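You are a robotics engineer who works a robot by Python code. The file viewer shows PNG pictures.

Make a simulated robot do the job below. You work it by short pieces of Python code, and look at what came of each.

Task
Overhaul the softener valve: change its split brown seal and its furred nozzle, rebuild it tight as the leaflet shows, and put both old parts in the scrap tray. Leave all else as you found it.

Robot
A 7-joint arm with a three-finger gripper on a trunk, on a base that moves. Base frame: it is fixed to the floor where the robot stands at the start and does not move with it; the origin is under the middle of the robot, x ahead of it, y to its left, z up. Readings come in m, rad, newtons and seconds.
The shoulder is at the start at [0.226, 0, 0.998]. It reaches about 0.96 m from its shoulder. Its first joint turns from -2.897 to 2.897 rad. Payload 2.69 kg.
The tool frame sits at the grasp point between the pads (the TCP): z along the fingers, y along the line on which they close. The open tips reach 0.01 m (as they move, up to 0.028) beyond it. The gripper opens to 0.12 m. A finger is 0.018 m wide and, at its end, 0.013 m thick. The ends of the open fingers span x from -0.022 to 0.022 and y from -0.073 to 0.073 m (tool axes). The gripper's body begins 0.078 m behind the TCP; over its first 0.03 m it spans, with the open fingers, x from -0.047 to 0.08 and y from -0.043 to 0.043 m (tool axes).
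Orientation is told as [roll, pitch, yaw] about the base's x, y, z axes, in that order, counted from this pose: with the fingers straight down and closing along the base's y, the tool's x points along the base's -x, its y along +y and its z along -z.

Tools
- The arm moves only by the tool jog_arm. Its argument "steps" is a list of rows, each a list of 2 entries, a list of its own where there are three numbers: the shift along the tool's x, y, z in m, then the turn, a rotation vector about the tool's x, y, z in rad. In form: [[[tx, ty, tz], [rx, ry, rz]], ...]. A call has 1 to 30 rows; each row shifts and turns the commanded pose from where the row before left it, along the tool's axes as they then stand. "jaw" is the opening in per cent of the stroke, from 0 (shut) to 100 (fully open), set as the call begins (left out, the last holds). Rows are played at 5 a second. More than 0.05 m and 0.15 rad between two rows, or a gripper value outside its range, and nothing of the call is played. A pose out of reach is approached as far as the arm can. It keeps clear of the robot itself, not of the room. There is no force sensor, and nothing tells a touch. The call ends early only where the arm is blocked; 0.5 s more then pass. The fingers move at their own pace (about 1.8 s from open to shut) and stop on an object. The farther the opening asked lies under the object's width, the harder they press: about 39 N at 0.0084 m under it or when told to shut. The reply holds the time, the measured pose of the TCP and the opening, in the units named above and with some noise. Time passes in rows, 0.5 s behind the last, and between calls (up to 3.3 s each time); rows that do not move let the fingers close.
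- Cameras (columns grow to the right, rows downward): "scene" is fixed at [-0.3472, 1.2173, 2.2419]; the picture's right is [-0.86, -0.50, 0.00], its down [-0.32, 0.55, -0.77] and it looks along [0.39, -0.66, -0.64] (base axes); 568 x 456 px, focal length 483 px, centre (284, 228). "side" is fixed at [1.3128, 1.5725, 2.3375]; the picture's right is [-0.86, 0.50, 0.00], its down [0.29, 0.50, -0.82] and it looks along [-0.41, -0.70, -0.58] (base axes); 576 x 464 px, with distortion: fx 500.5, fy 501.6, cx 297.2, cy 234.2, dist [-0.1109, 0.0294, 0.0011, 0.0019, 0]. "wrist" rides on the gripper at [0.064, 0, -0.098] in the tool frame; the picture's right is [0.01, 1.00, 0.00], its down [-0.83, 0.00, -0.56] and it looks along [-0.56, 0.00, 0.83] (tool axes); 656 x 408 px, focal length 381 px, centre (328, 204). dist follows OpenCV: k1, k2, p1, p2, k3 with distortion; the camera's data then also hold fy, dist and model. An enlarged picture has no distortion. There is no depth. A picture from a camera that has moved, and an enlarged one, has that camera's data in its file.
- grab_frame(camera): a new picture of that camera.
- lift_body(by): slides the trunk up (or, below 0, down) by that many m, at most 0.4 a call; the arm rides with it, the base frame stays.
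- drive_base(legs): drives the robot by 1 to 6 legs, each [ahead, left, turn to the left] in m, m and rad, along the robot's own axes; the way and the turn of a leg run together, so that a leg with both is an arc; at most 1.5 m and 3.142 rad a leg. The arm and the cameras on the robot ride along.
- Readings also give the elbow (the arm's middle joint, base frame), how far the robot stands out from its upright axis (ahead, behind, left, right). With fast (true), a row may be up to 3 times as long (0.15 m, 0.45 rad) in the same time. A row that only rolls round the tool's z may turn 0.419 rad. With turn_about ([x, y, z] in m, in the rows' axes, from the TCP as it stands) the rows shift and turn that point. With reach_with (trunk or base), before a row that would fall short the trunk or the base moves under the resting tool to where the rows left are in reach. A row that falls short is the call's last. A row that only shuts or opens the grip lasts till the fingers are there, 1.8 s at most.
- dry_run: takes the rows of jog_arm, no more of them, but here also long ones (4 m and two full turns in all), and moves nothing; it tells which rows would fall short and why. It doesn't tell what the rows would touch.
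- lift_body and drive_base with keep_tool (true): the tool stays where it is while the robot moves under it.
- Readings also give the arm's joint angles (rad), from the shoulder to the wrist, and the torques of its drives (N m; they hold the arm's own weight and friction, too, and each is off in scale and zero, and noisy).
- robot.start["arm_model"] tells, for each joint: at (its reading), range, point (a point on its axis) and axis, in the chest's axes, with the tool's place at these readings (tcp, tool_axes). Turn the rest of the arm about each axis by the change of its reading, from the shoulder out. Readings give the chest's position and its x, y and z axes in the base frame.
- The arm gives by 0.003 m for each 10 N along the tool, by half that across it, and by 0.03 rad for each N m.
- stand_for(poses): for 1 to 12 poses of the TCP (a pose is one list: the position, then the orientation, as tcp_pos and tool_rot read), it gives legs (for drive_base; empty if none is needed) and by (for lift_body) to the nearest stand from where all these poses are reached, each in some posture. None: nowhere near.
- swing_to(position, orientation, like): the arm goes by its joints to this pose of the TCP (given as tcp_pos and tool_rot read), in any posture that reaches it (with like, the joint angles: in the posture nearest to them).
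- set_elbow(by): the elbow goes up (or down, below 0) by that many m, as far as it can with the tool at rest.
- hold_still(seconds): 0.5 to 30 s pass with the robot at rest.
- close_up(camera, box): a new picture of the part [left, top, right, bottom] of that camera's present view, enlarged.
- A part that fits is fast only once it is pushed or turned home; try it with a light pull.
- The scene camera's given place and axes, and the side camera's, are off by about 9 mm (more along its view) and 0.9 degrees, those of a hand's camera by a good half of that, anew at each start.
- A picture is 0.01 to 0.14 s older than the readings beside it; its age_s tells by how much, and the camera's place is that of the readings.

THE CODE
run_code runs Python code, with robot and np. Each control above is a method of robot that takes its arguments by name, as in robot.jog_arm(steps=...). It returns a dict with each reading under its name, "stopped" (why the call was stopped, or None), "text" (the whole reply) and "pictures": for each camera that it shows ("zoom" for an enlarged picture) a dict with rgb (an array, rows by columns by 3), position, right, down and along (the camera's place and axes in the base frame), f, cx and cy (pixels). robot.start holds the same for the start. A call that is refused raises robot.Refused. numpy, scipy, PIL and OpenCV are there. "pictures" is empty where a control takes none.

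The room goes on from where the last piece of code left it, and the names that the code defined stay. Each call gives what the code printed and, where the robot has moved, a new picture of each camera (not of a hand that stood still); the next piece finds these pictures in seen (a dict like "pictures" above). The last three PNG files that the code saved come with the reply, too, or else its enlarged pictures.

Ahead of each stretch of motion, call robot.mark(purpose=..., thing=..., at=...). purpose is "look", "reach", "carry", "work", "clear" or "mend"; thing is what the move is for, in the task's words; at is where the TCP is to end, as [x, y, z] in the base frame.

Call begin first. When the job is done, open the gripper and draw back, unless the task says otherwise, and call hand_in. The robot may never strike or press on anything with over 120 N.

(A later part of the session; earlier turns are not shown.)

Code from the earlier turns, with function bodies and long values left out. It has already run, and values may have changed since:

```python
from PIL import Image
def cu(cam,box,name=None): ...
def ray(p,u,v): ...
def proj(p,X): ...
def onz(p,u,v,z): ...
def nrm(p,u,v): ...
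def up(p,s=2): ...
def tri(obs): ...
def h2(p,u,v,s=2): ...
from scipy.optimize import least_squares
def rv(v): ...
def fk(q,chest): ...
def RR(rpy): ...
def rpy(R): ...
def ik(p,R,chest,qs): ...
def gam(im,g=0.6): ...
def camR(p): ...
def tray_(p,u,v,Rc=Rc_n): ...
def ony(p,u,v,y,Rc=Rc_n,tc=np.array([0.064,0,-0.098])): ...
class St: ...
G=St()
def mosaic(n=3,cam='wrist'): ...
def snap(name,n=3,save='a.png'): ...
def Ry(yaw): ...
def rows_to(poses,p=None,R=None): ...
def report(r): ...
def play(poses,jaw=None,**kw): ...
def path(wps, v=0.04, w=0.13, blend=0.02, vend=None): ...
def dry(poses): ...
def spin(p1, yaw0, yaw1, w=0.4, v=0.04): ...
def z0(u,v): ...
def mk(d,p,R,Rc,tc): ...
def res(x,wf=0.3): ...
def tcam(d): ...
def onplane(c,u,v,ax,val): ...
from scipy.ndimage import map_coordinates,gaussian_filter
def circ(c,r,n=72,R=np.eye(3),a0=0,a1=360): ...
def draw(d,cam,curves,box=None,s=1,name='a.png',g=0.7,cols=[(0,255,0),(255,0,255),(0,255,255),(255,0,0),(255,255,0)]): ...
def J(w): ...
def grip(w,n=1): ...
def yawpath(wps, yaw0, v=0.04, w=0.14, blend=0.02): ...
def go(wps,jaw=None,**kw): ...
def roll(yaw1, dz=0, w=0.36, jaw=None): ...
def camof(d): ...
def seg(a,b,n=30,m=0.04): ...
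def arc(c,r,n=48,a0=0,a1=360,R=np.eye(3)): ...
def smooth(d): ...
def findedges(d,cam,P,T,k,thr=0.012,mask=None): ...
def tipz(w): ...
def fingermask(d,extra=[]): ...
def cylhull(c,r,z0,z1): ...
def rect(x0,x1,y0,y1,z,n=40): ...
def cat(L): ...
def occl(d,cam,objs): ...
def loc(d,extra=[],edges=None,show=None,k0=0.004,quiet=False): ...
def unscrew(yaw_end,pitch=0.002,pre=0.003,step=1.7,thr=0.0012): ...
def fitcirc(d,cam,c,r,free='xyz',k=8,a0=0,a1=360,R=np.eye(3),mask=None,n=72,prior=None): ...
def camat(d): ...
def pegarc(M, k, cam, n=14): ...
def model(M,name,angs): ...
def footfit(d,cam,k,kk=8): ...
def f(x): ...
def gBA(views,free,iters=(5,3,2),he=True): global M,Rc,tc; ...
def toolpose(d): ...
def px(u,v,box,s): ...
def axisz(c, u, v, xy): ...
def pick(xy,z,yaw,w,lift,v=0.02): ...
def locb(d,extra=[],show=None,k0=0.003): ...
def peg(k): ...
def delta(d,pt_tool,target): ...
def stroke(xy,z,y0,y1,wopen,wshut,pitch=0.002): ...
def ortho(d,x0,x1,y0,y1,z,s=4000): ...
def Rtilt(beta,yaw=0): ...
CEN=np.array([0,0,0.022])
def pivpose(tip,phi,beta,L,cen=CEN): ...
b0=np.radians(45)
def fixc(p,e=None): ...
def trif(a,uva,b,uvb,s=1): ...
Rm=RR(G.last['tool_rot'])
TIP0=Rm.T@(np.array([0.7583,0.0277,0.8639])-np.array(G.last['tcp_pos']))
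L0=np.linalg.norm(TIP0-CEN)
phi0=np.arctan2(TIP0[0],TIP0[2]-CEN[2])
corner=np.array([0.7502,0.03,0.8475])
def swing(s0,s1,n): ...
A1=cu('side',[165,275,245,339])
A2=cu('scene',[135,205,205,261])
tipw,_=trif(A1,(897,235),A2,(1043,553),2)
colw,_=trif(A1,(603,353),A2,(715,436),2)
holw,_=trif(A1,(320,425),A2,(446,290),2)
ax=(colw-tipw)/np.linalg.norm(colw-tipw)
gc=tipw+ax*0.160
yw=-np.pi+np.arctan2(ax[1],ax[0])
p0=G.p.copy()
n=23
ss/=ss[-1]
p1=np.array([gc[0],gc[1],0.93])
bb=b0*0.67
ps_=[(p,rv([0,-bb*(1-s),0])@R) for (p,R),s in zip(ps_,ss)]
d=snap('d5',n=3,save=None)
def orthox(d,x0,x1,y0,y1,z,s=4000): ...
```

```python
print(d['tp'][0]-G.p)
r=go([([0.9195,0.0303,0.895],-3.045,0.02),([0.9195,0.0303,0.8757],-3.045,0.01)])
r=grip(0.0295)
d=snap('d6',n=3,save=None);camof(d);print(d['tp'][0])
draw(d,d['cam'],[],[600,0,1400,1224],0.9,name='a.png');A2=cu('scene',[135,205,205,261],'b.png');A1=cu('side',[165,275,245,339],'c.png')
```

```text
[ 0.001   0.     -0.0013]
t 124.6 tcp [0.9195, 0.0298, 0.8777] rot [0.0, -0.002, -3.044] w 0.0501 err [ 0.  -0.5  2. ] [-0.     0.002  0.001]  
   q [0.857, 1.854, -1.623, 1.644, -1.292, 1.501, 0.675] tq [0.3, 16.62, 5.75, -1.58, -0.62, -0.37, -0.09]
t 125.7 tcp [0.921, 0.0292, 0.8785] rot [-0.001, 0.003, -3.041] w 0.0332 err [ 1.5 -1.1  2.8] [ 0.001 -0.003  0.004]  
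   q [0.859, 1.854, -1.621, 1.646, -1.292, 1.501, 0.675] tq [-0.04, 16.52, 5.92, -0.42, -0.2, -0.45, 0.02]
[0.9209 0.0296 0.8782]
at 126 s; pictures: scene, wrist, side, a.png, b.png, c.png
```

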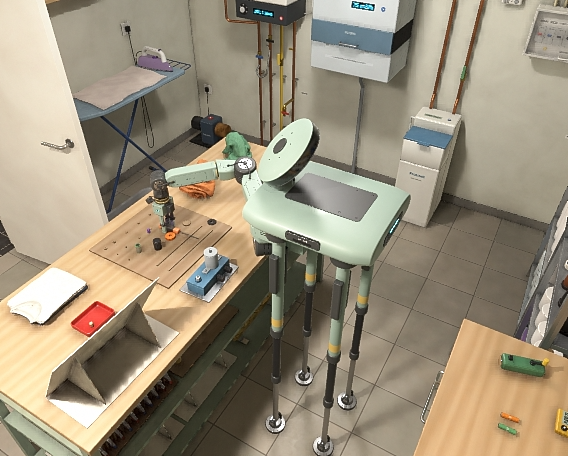

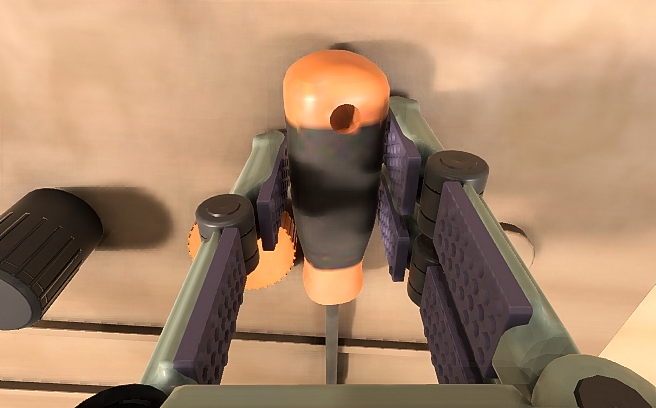

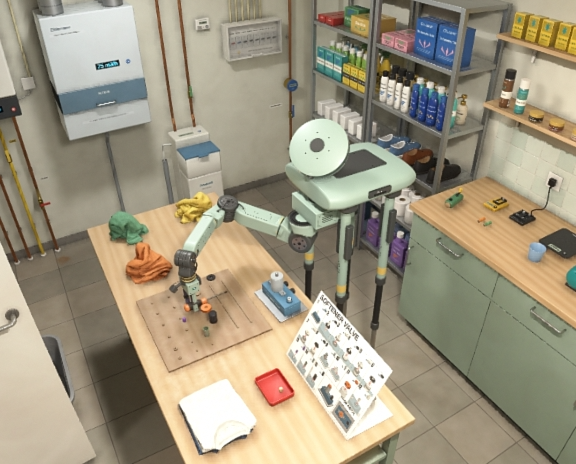

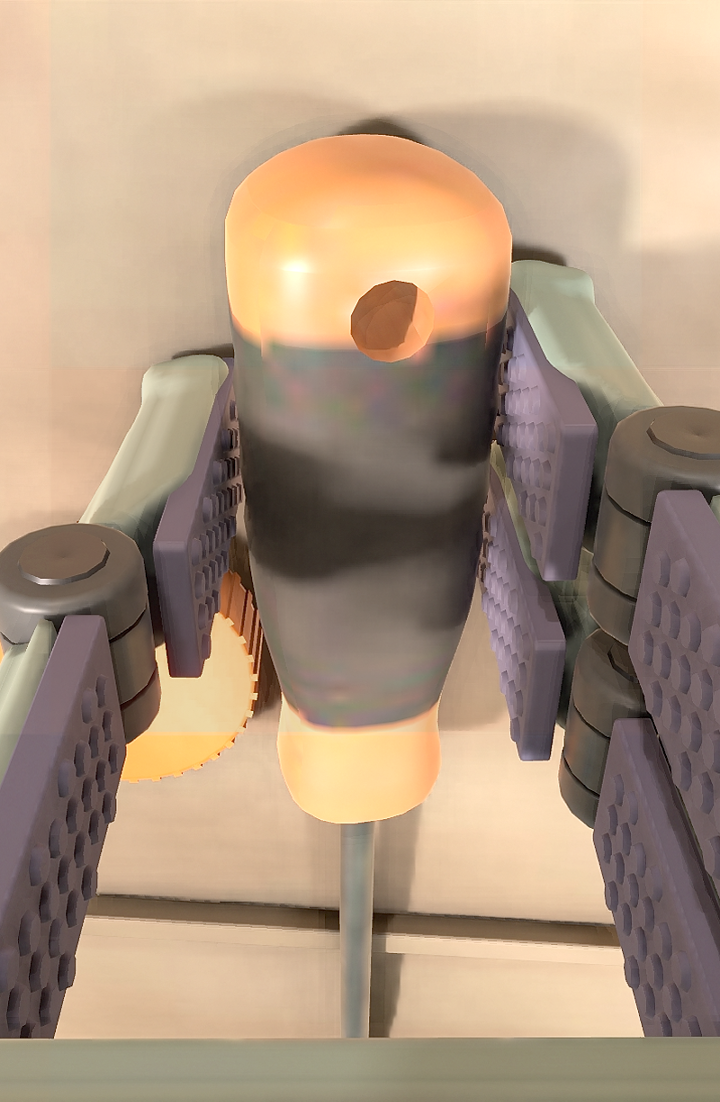

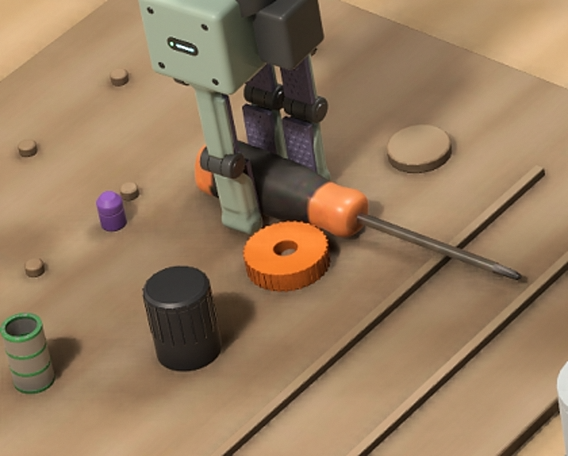

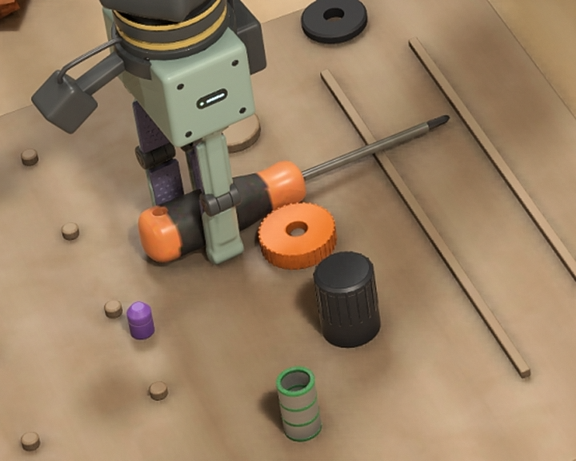

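```python
p_,R_=d['tp'];TIP0=R_.T@(tipw-p_);print(TIP0);TIP0[1]=0
CEN=np.array([0.002,0,0.0135]);L0=np.linalg.norm(TIP0-CEN);phi0=np.arctan2(-(TIP0[0]-CEN[0]),TIP0[2]-CEN[2]);print(L0,np.degrees(phi0))
def Rt2(beta,yaw=-np.pi): return rv([0,-beta,0])@Ry(yaw)
def pivpose(tip,phi,beta,L,cen=None,yaw=-np.pi):
    cen=CEN if cen is None else cen
    R=Rt2(beta,yaw);t=cen+L*np.array([-np.sin(phi),0,np.cos(phi)]);return np.array(tip)-R@t,R
b0=np.radians(50);corner=np.array([0.7505,0.01,0.848])
t0_=tipw+[0,0,0.012];t1_=corner+[0.010,0,0.010]
wps=[(G.p+[0,0,0.016],G.R)]+[pivpose(t0_+(t1_-t0_)*s+[0,0,0.006*np.sin(np.pi*s)],phi0,b0*s,L0,yaw=-3.045+(-np.pi+3.045)*s) for s in np.linspace(0.2,1,5)]
ps_=path(wps,v=0.025,w=0.1,blend=0.008);print(np.array([p+R@TIP0 for p,R in ps_])[::2])
dry([ps_[3],ps_[-1]]+[pivpose(corner,phi0*(1-s),b0*(1-s),L0) for s in np.linspace(0,1,8)])
robot.mark(purpose='work',thing='screwdriver: swing it in line with the fingers',at=[0.75,0.01,1.025])
r=play(ps_)
def fixviews():
    global A1,A2
    A1=cu('side',[180,250,260,314]);A2=cu('scene',[145,190,220,250])
    Image.fromarray(np.hstack([up(A1,1.5)[:684],up(A2,1.5)[:684]])).save('a.png')
fixviews();d=snap('d7',n=2,save=None);camof(d)
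```

```text
[-0.1645 -0.001   0.0245]
0.16681434537693743 86.22784551490976
[[0.7557 0.0143 0.8649]
 [0.7576 0.0133 0.8673]
 [0.7584 0.0124 0.8678]
 [0.759  0.0115 0.8657]
 [0.7597 0.0106 0.8614]
 [0.7605 0.01   0.858 ]]
every row is in reach
t 128.3 tcp [0.8485, 0.0086, 0.9993] rot [-0.003, 0.867, -3.141] w 0.0332 err [ 1.  -1.4 -0.4] [0.002 0.006 0.003]  
   q [1.431, 1.868, -1.241, 2.454, -1.943, 1.175, 1.251] tq [-0.19, 11.81, 7.63, -3.28, -1.44, -0.65, -0.06]
at 128 s; pictures: scene, wrist, side, a.png
```

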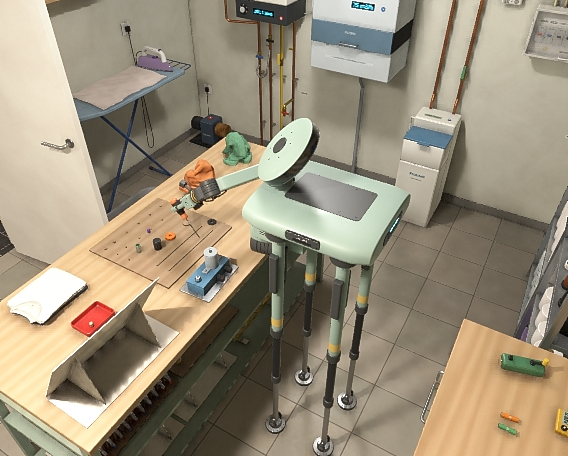

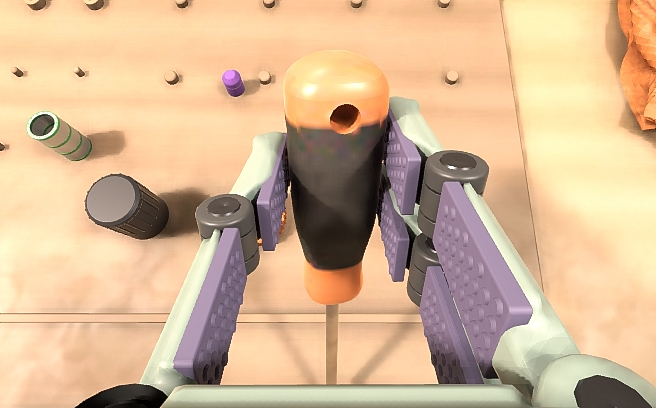

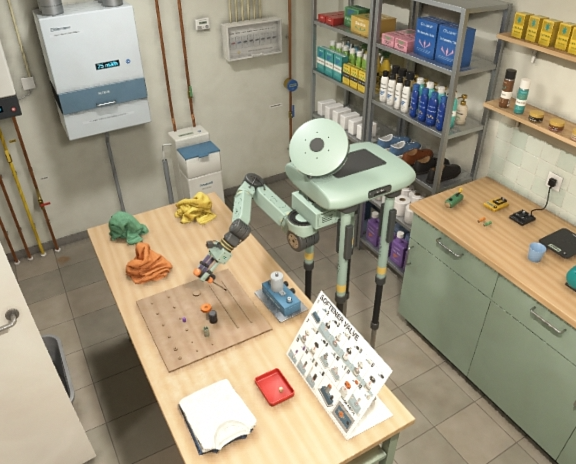

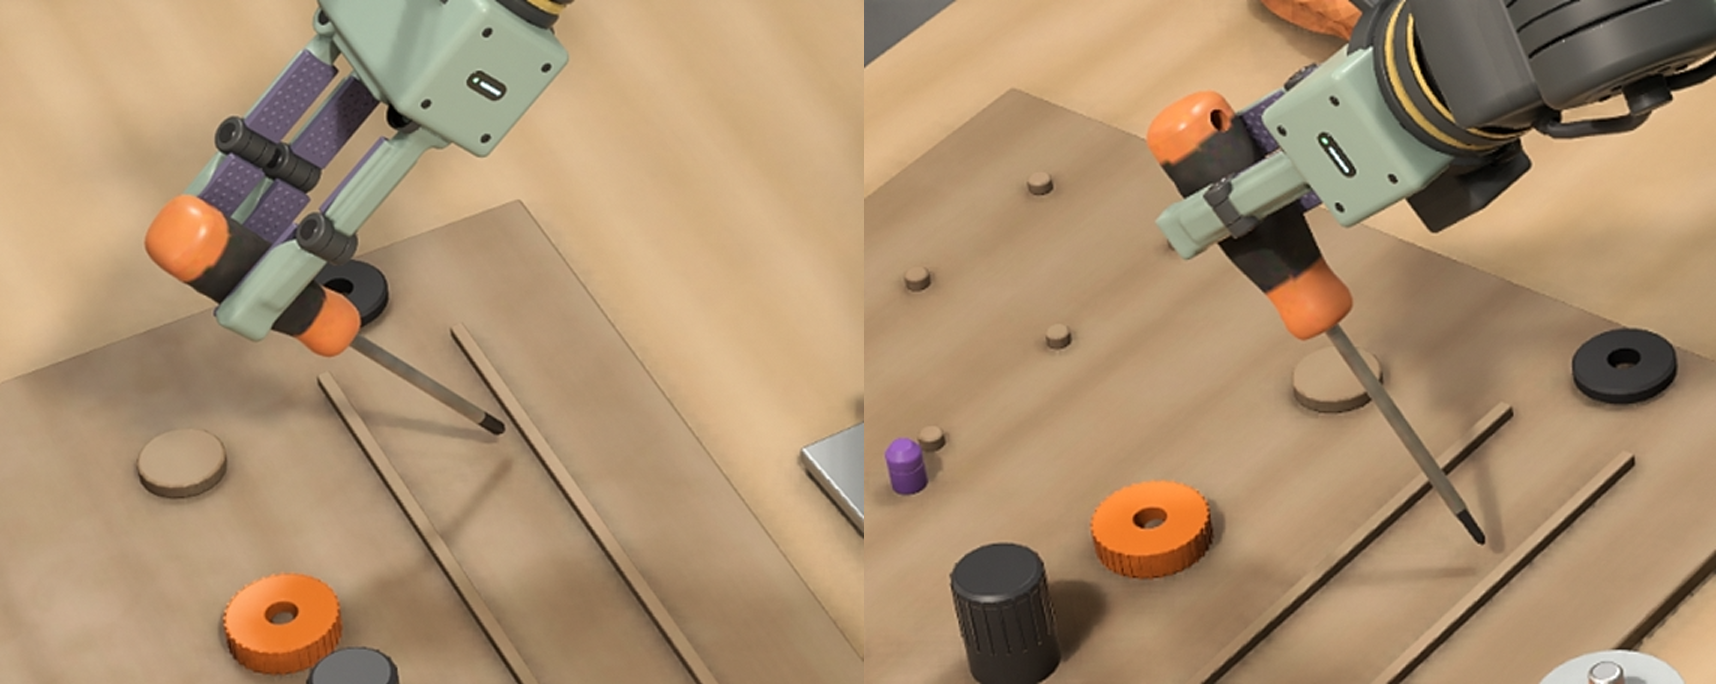

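```python
RS=0.0028
def shaft_sil(cam,tip,ax,s0=0.016,s1=0.095,n=24):
    s=np.linspace(s0,s1,n)[:,None];C=tip+s*ax;v=C-cam['position'];nn=np.cross(ax,v);nn/=np.linalg.norm(nn,axis=1)[:,None]
    return np.vstack([C+RS*nn,C-RS*nn]),np.tile(ax,(2*n,1))
def fitshaft(views,tip,ax,ks=(3e-3,1.5e-3,0.8e-3),s1=0.095):
    tip=np.array(tip,float);ax=np.array(ax,float)/np.linalg.norm(ax)
    for k in ks:
        u=np.cross(ax,[0,1,0.01]);u/=np.linalg.norm(u);w=np.cross(ax,u);D=[]
        for d_,cam in views:
            sc_=cam['f']/np.linalg.norm(tip-cam['position']);P,T=shaft_sil(cam,tip,ax,s1=s1)
            # move both edges together first, then each on its own
            uv=proj(cam,P);t=proj(cam,P+T*1e-4)-uv;t/=np.linalg.norm(t,axis=1)[:,None];n=np.c_[-t[:,1],t[:,0]]
            sm=smooth(d_);o=np.arange(-k*sc_,k*sc_+.01,0.25);pts_=uv[:,None]+o[None,:,None]*n[:,None]-.5
            def S(p): return np.stack([map_coordinates(sm[...,i],[p[...,1],p[...,0]],order=1,mode='nearest') for i in range(3)],-1)
            g=np.linalg.norm(S(pts_+n[:,None]*.7)-S(pts_-n[:,None]*.7),axis=-1);m=len(P)//2;g=np.sqrt(g[:m])+np.sqrt(g[m:]);off=o[np.argmax(g,1)]
            D.append((cam,(uv[:m]+uv[m:])/2+off[:,None]*n[:m],n[:m],sc_))
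        def f(x):
            t_=tip+x[0]*u+x[1]*w;a_=ax+x[2]*u+x[3]*w;C=t_+np.linspace(0.016,s1,24)[:,None]*a_
            return np.r_[np.concatenate([((proj(c_,C)-q)*n).sum(1)/sc_/2e-4 for c_,q,n,sc_ in D]),x[:2]/0.02,x[2:]/0.2]
        s=least_squares(f,np.zeros(4),loss='cauchy',x_scale=1e-3);x=s.x;tip=tip+x[0]*u+x[1]*w;ax=ax+x[2]*u+x[3]*w;ax/=np.linalg.norm(ax)
    sh=[]
    for d_,cam in views:
        ss=np.arange(-0.008,0.008,1e-4);uv=proj(cam,tip+ss[:,None]*ax)-.5;v=map_coordinates(smooth(d_).mean(-1),[uv[:,1],uv[:,0]],order=1,mode='nearest');g=gaussian_filter(v,3);sh.append(ss[np.argmin(np.gradient(g))])
    return tip+np.mean(sh)*ax,ax,np.round(np.array(sh)*1000,1),int((abs(s.fun[:-4])<1.5).sum())
def drv(tipguess,axguess,pose=None):
    t,a,sh,n=fitshaft([(A1,fixc(A1)),(A2,fixc(A2))],tipguess,axguess)
    p_,R_=pose if pose is not None else (np.array(G.last['tcp_pos']),RR(G.last['tool_rot']))
    tt=R_.T@(t-p_);at=R_.T@a;c=tt+at*L0
    print('tip',t,sh,n,'| tool tip',tt,'phi',np.degrees(np.arctan2(at[0],-at[2])).round(1),'grip point',c);return t,a,tt,at
t,_=trif(A1,(503,432),A2,(618,544),1.5);c_,_=trif(A1,(352,342),A2,(466,326),1.5);print(t,c_)
t,a,tt,at=drv(t,c_-t,d['tp'])
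Image.fromarray(np.hstack([draw(A,fixc(A),[shaft_sil(fixc(A),t,a)[0],t],s=1.5,name=None)[:684] for A in(A1,A2)])).save('a.png')
```

```text
[0.7587 0.0105 0.8572] [0.8189 0.0131 0.9383]
tip [0.7584 0.0108 0.8581] [ 1.2 -0.1] 45 | tool tip [-0.166  -0.002   0.0229] phi 87.4 grip point [ 0.0006 -0.0002  0.0153]
at 128 s; pictures: a.png
```

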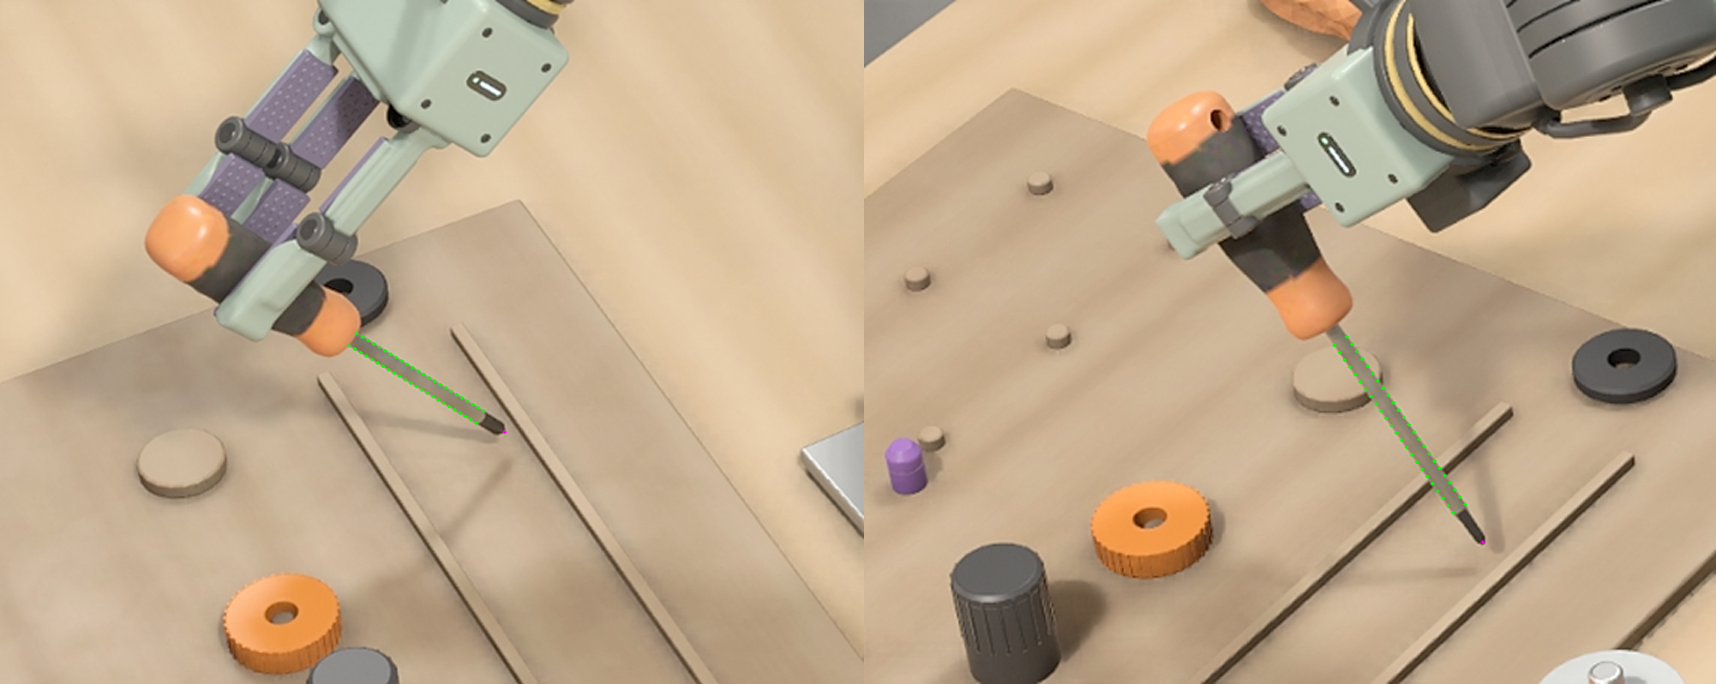

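```python
corner=np.array([0.7525,0.01,0.8485])
def swing(s0,s1,n,short=0.0): 
    return [pivpose(corner,phi0*(1-s),b0*(1-s),L0-short*s) for s in np.linspace(s0,s1,n+1)[1:]]
ps_=path([pivpose(corner,phi0,b0,L0)],v=0.006)+swing(0,0.16,5)
r=play(ps_);fixviews();d=snap('d8',n=2,save=None);camof(d)
def guess():
    t=np.array([0.7505,G.p[1],0.8485]);return t,G.p+G.R@CEN-t
t,a,tt,at=drv(*guess(),d['tp'])
def showdrv(): Image.fromarray(np.hstack([draw(A,fixc(A),[shaft_sil(fixc(A),t,a)[0],t],s=1.5,name=None)[:684] for A in(A1,A2)])).save('a.png')
showdrv()
```

```text
t 130.6 tcp [0.8266, 0.0115, 0.9998] rot [0.001, 0.738, 3.139] w 0.0329 err [ 0.1  1.5 -1.2] [-0.001 -0.005 -0.003]  
   q [1.429, 1.901, -1.182, 2.424, -1.74, 1.232, 1.187] tq [0.69, 11.57, 6.04, -2.16, -0.5, 0.05, -0.18]
tip [0.7516 0.0117 0.8492] [0.6 1.7] 46 | tool tip [-0.157   0.0003  0.061 ] phi 73.6 grip point [0.003  0.0003 0.014 ]
at 131 s; pictures: scene, wrist, side, a.png
```

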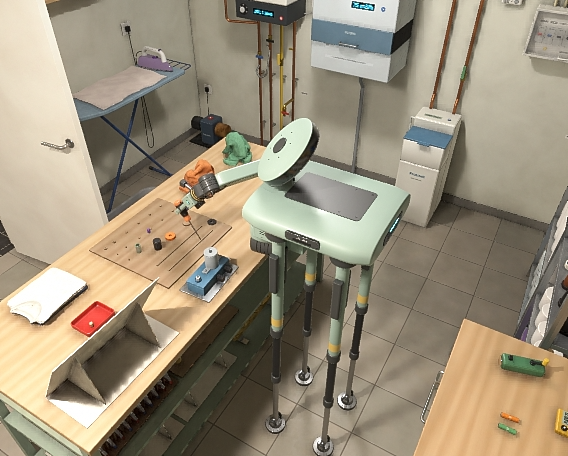

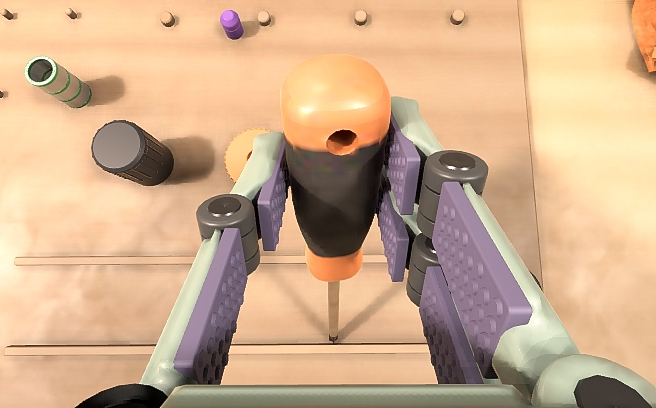

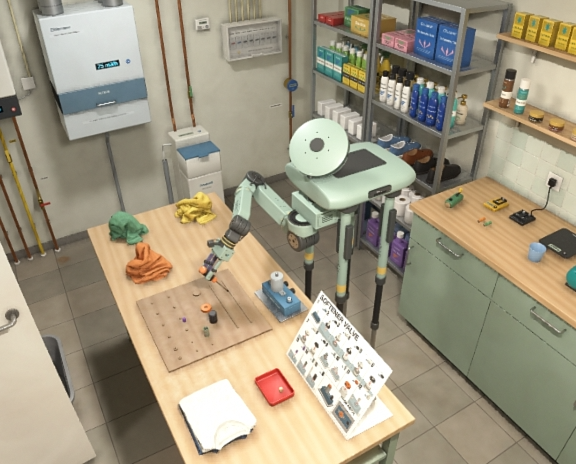

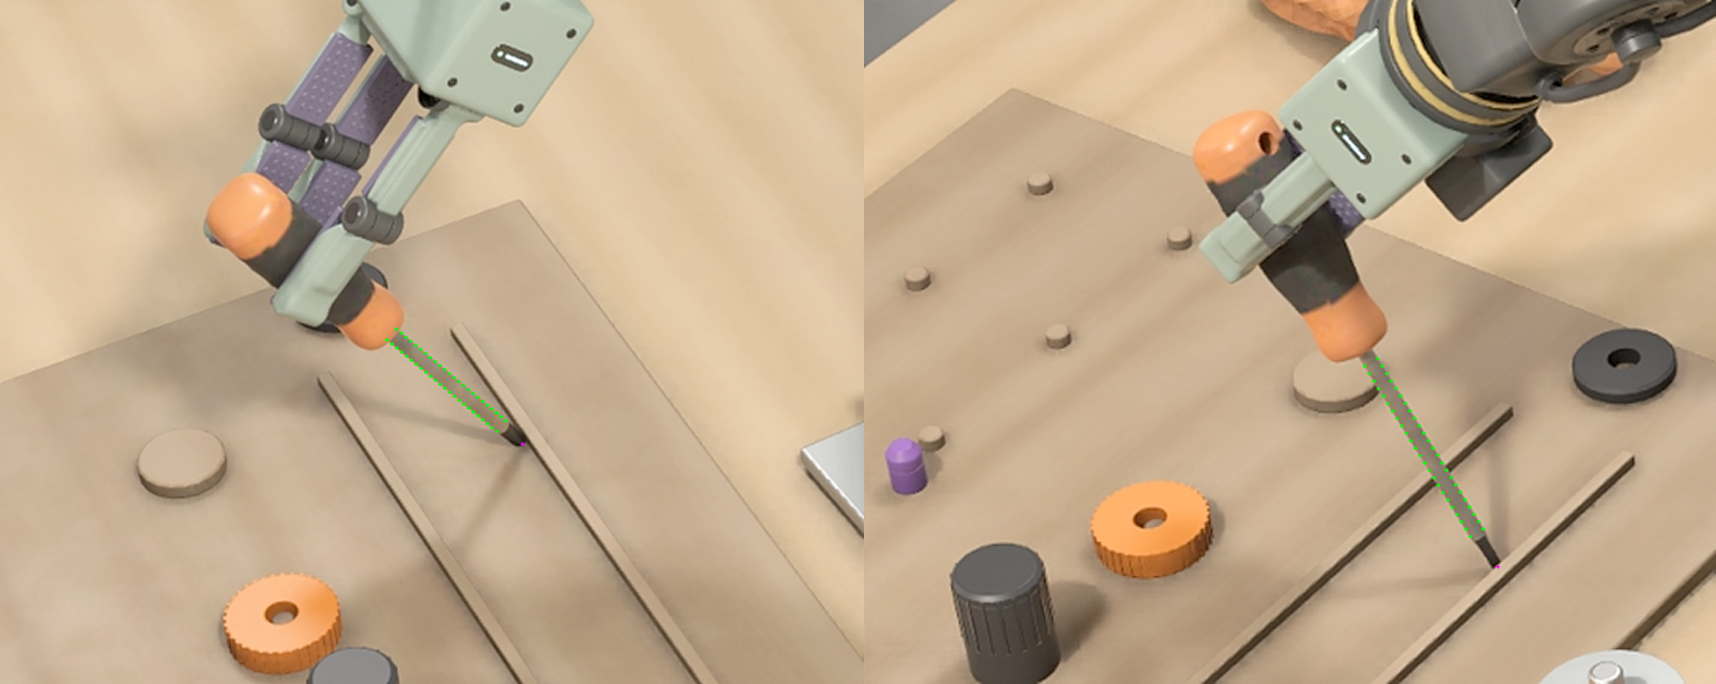

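```python
r=play(swing(0.16,0.45,6,short=0.002));fixviews();d=snap('d9',n=2,save=None);camof(d)
t,a,tt,at=drv(*guess(),d['tp']);showdrv()
```

```text
t 132.1 tcp [0.8029, 0.0099, 1.0141] rot [-0.003, 0.482, -3.142] w 0.0317 err [ 1.9 -0.1 -1.4] [ 0.003 -0.002  0.001]  
   q [1.367, 1.901, -1.094, 2.281, -1.421, 1.436, 1.037] tq [-0.76, 13.02, 6.91, -4.39, -0.62, -0.32, -0.07]
tip [0.7517 0.0084 0.8494] [0.9 1.6] 46 | tool tip [-0.1213  0.0017  0.1219] phi 47.7 grip point [0.0021 0.0008 0.0097]
at 132 s; pictures: scene, wrist, side, a.png
```

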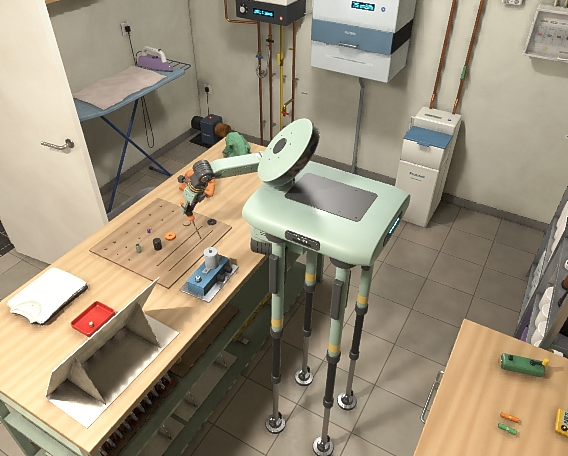

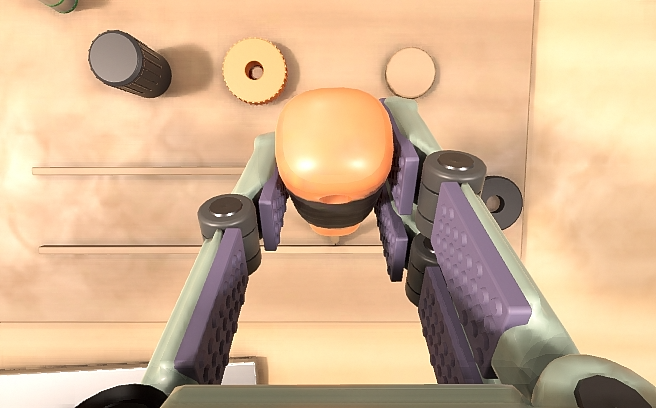

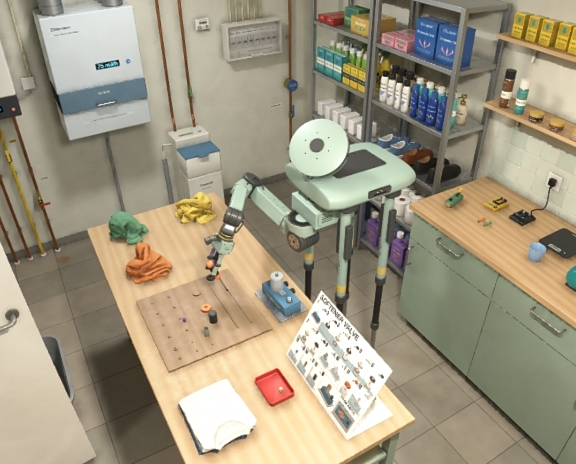

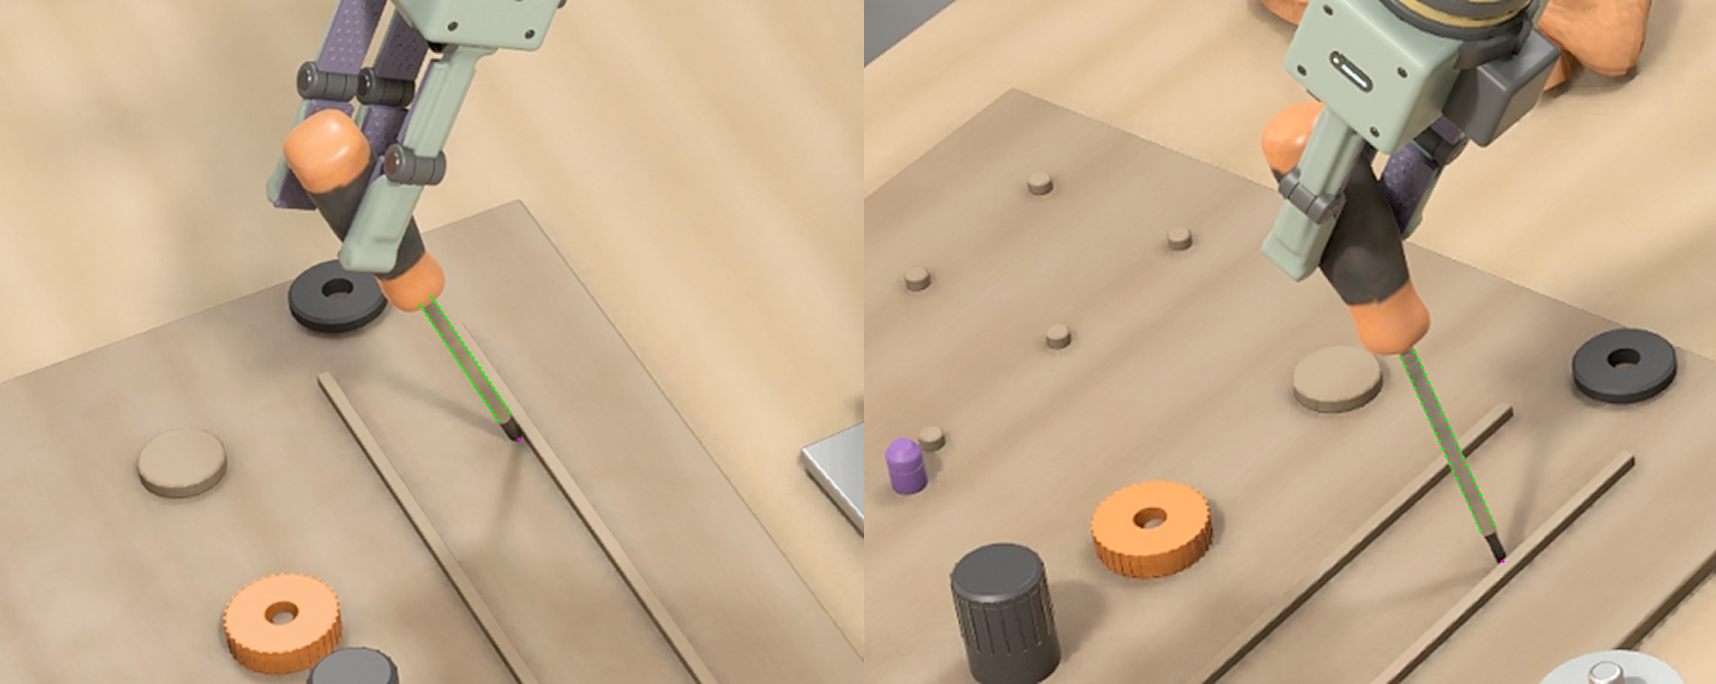

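```python
r=play(swing(0.45,0.77,7,short=0.002),jaw=J(0.026));fixviews();d=snap('d10',n=2,save=None);camof(d)
t,a,tt,at=drv(*guess(),d['tp']);showdrv()
```

```text
t 133.8 tcp [0.773, 0.0107, 1.0245] rot [0.002, 0.199, -3.138] w 0.0317 err [ 1.2  0.7 -0.4] [-0.002  0.002  0.003]  
   q [1.297, 1.958, -1.1, 2.131, -1.155, 1.616, 0.958] tq [-0.94, 13.69, 6.94, -3.82, 0.04, 0.05, -0.11]
tip [0.7523 0.0099 0.8498] [2.1 1.1] 45 | tool tip [-0.055   0.      0.1668] phi 18.6 grip point [-0.0019  0.0004  0.0087]
at 134 s; pictures: scene, wrist, side, a.png
```

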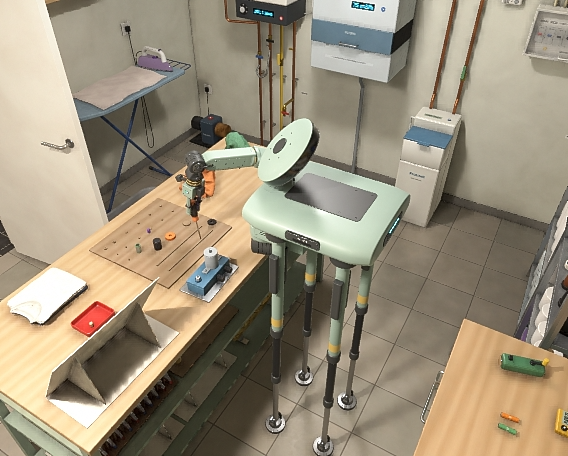

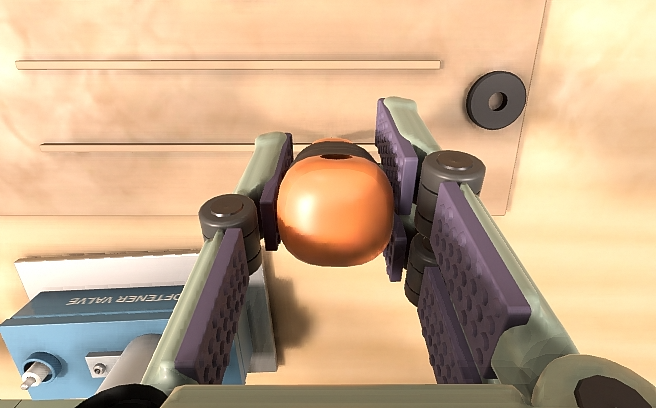

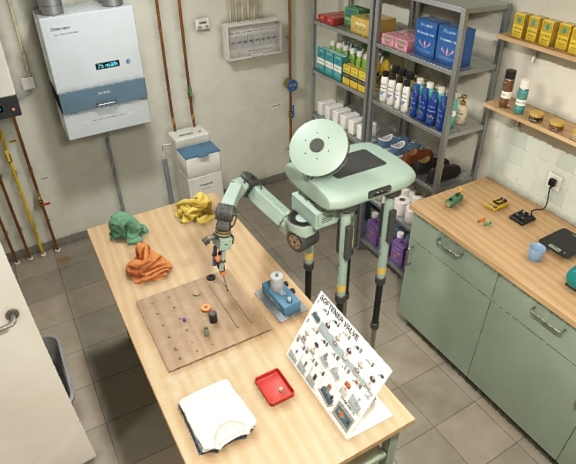

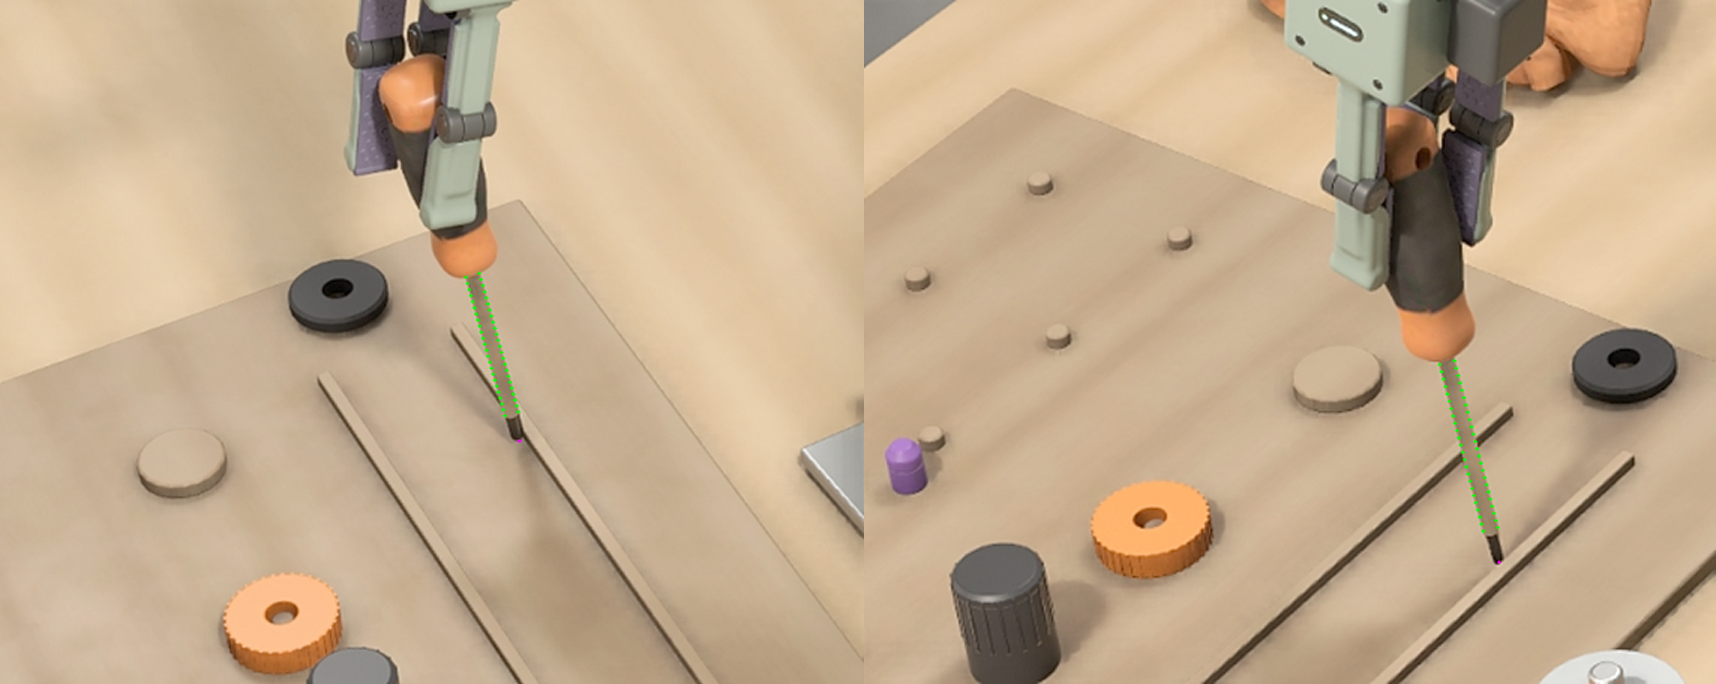

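```python
r=play(swing(0.77,0.98,6,short=0.0025));fixviews();d=snap('d11',n=3,save=None);camof(d)
t,a,tt,at=drv(*guess(),d['tp']);showdrv()
t,a,sh,n=fitshaft([(A1,fixc(A1)),(A2,fixc(A2)),(d,d['cam'])],t,a,s1=0.08);print(t,a,sh,n,d['tp'][1].T@(t-d['tp'][0]),d['tp'][1].T@a)
draw(d,d['cam'],[shaft_sil(d['cam'],t,a)[0],t],[750,100,1250,900],1.2,name='b.png');
```

```text
t 135.5 tcp [0.7528, 0.0103, 1.0265] rot [-0.001, 0.016, 3.141] w 0.0317 err [0.5 0.3 0.2] [ 0.001  0.001 -0.001]  
   q [1.257, 1.979, -1.134, 2.054, -1.016, 1.721, 0.939] tq [-0.19, 12.95, 7.31, -3.51, 0.09, 0.04, -0.07]
tip [0.7526 0.0102 0.8511] [3.3 2.1] 44 | tool tip [-0.0023  0.0004  0.175 ] phi -0.9 grip point [-0.0049  0.0012  0.0082]
[0.7525 0.0106 0.8514] [-0.0268 -0.0022  0.9996] [ 0.9 -0.2 -0. ] 48 [-0.0024 -0.0001  0.1747] [-0.0114  0.0009 -0.9999]
at 135 s; pictures: scene, wrist, side, a.png, b.png
```

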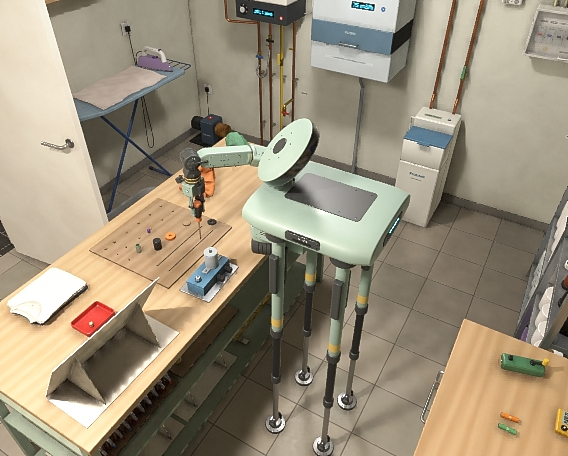

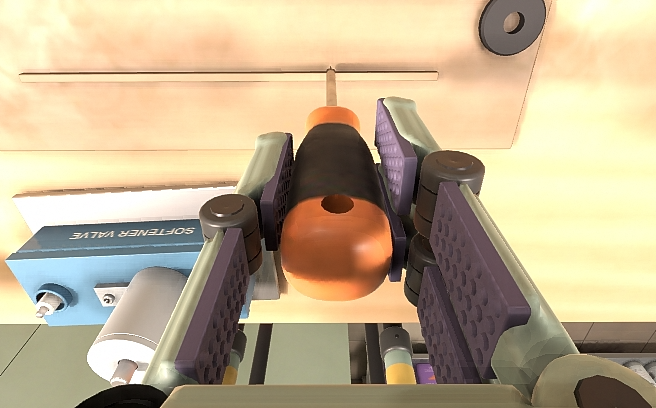

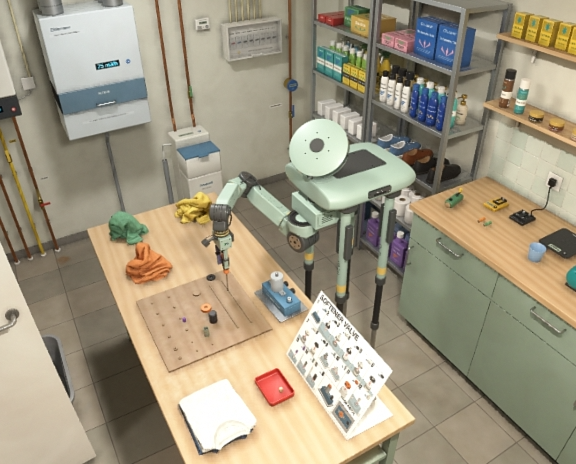

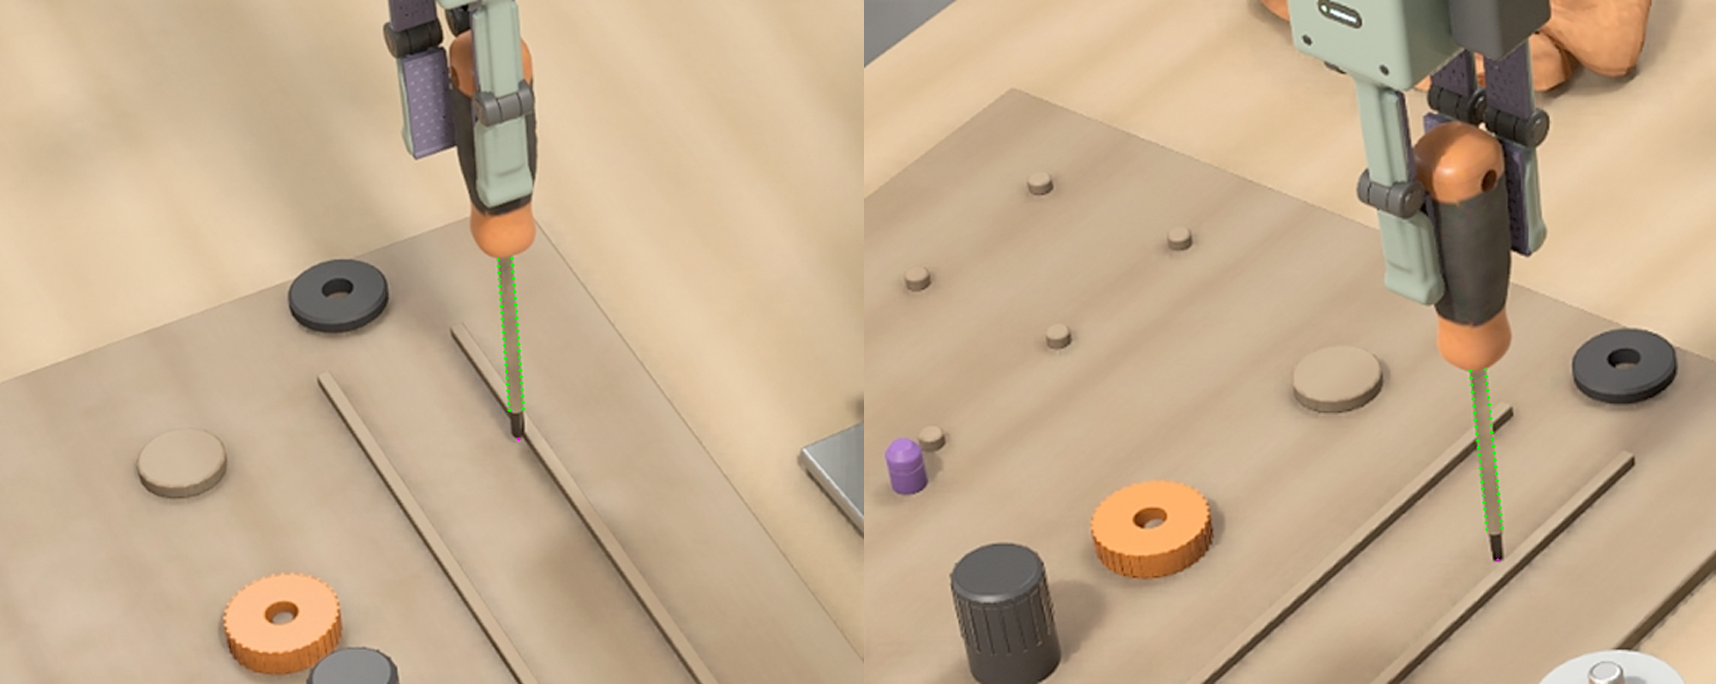

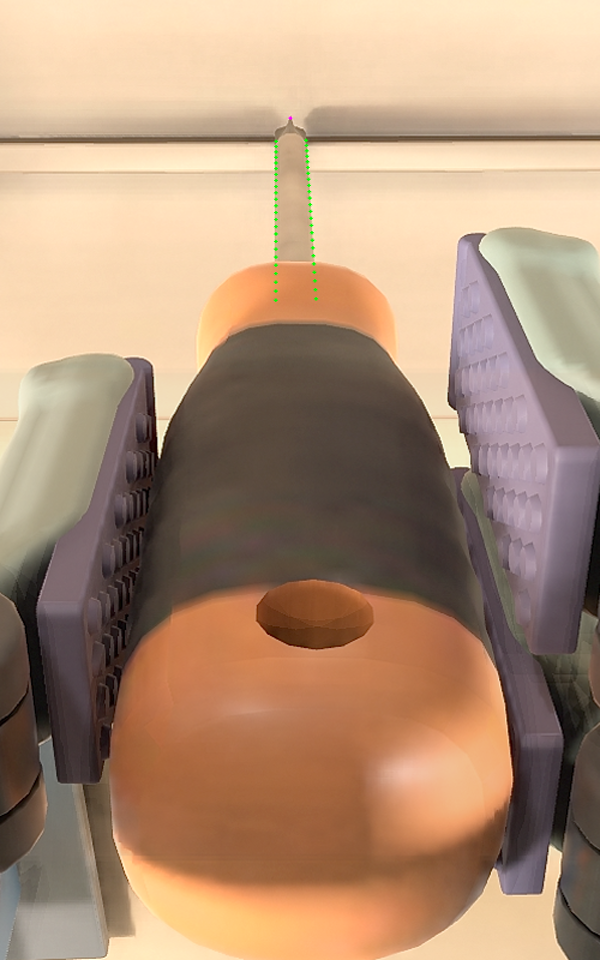

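```python
r=play([(G.p+[0,0,-0.003],G.R),(G.p+[0.0002,0,-0.003],Rt2(0.008)),(G.p+[0.0004,0,-0.003],Rt2(0))]);G.yaw=-np.pi
r=go([(G.p+[0.003,0,0.003],G.yaw)],jaw=0.0)
robot.mark(purpose='carry',thing='screwdriver to the left screw of the housing',at=[0.578,0.195,1.082])
r=go([(G.p+[0.002,0.005,0.03],G.yaw),([0.72,0.10,1.11],-np.pi)],v=0.03)
d=snap('d12',n=3,save=None);camof(d)
def fixaround(P,half=22):
    global A1,A2
    out=[]
    for cam in('side','scene'):
        c0=fixc(robot.start['pictures'][cam]);u,v=proj(c0,P);out.append(cu(cam,[int(u-half*1.25),int(v-half),int(u+half*1.25),int(v+half)]))
    A1,A2=out
TT=np.array([0,0,0.175]);tg=d['tp'][0]+d['tp'][1]@TT;fixaround(tg+[0,0,0.05],28)
t,a,sh,n=fitshaft([(A1,fixc(A1)),(A2,fixc(A2)),(d,d['cam'])],tg,d['tp'][1]@[-0.026,0,-1],s1=0.08);print(t,a,sh,n,d['tp'][1].T@(t-d['tp'][0]),d['tp'][1].T@a)
showdrv();draw(d,d['cam'],[shaft_sil(d['cam'],t,a)[0],t],name='b.png');
```

```text
t 136.6 tcp [0.7533, 0.011, 1.0224] rot [0.0, 0.0, 3.141] w 0.0317 err [ 0.6  1.  -0.9] [ 0.     0.    -0.001]  
   q [1.246, 1.979, -1.15, 2.051, -1.012, 1.723, 0.941] tq [-0.22, 13.45, 7.47, -3.41, 0.16, 0.15, 0.01]
t 137.3 tcp [0.7569, 0.0088, 1.0248] rot [0.0, -0.002, 3.141] w 0.0317 err [ 1.2 -1.2 -1.5] [ 0.     0.002 -0.001]  
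   q [1.241, 1.981, -1.15, 2.037, -1.011, 1.728, 0.934] tq [-0.12, 14.09, 7.55, -3.66, -0.17, -0.18, -0.02]
t 139.0 tcp [0.7206, 0.1008, 1.1085] rot [0.0, 0.0, 3.139] w 0.0317 err [ 0.6  0.8 -1.5] [ 0.     0.    -0.003]  
   q [1.012, 2.065, -0.97, 1.948, -0.862, 1.866, 1.204] tq [-0.1, 12.83, 6.66, -4.33, -0.01, -0.11, -0.04]
[0.7204 0.1012 0.9323] [-0.0378 -0.0017  0.9993] [ 1.   0.4 -4.2] 69 [-0.0001 -0.0004  0.1759] [-0.0379  0.0026 -0.9993]
at 139 s; pictures: scene, wrist, side, a.png, b.png
```

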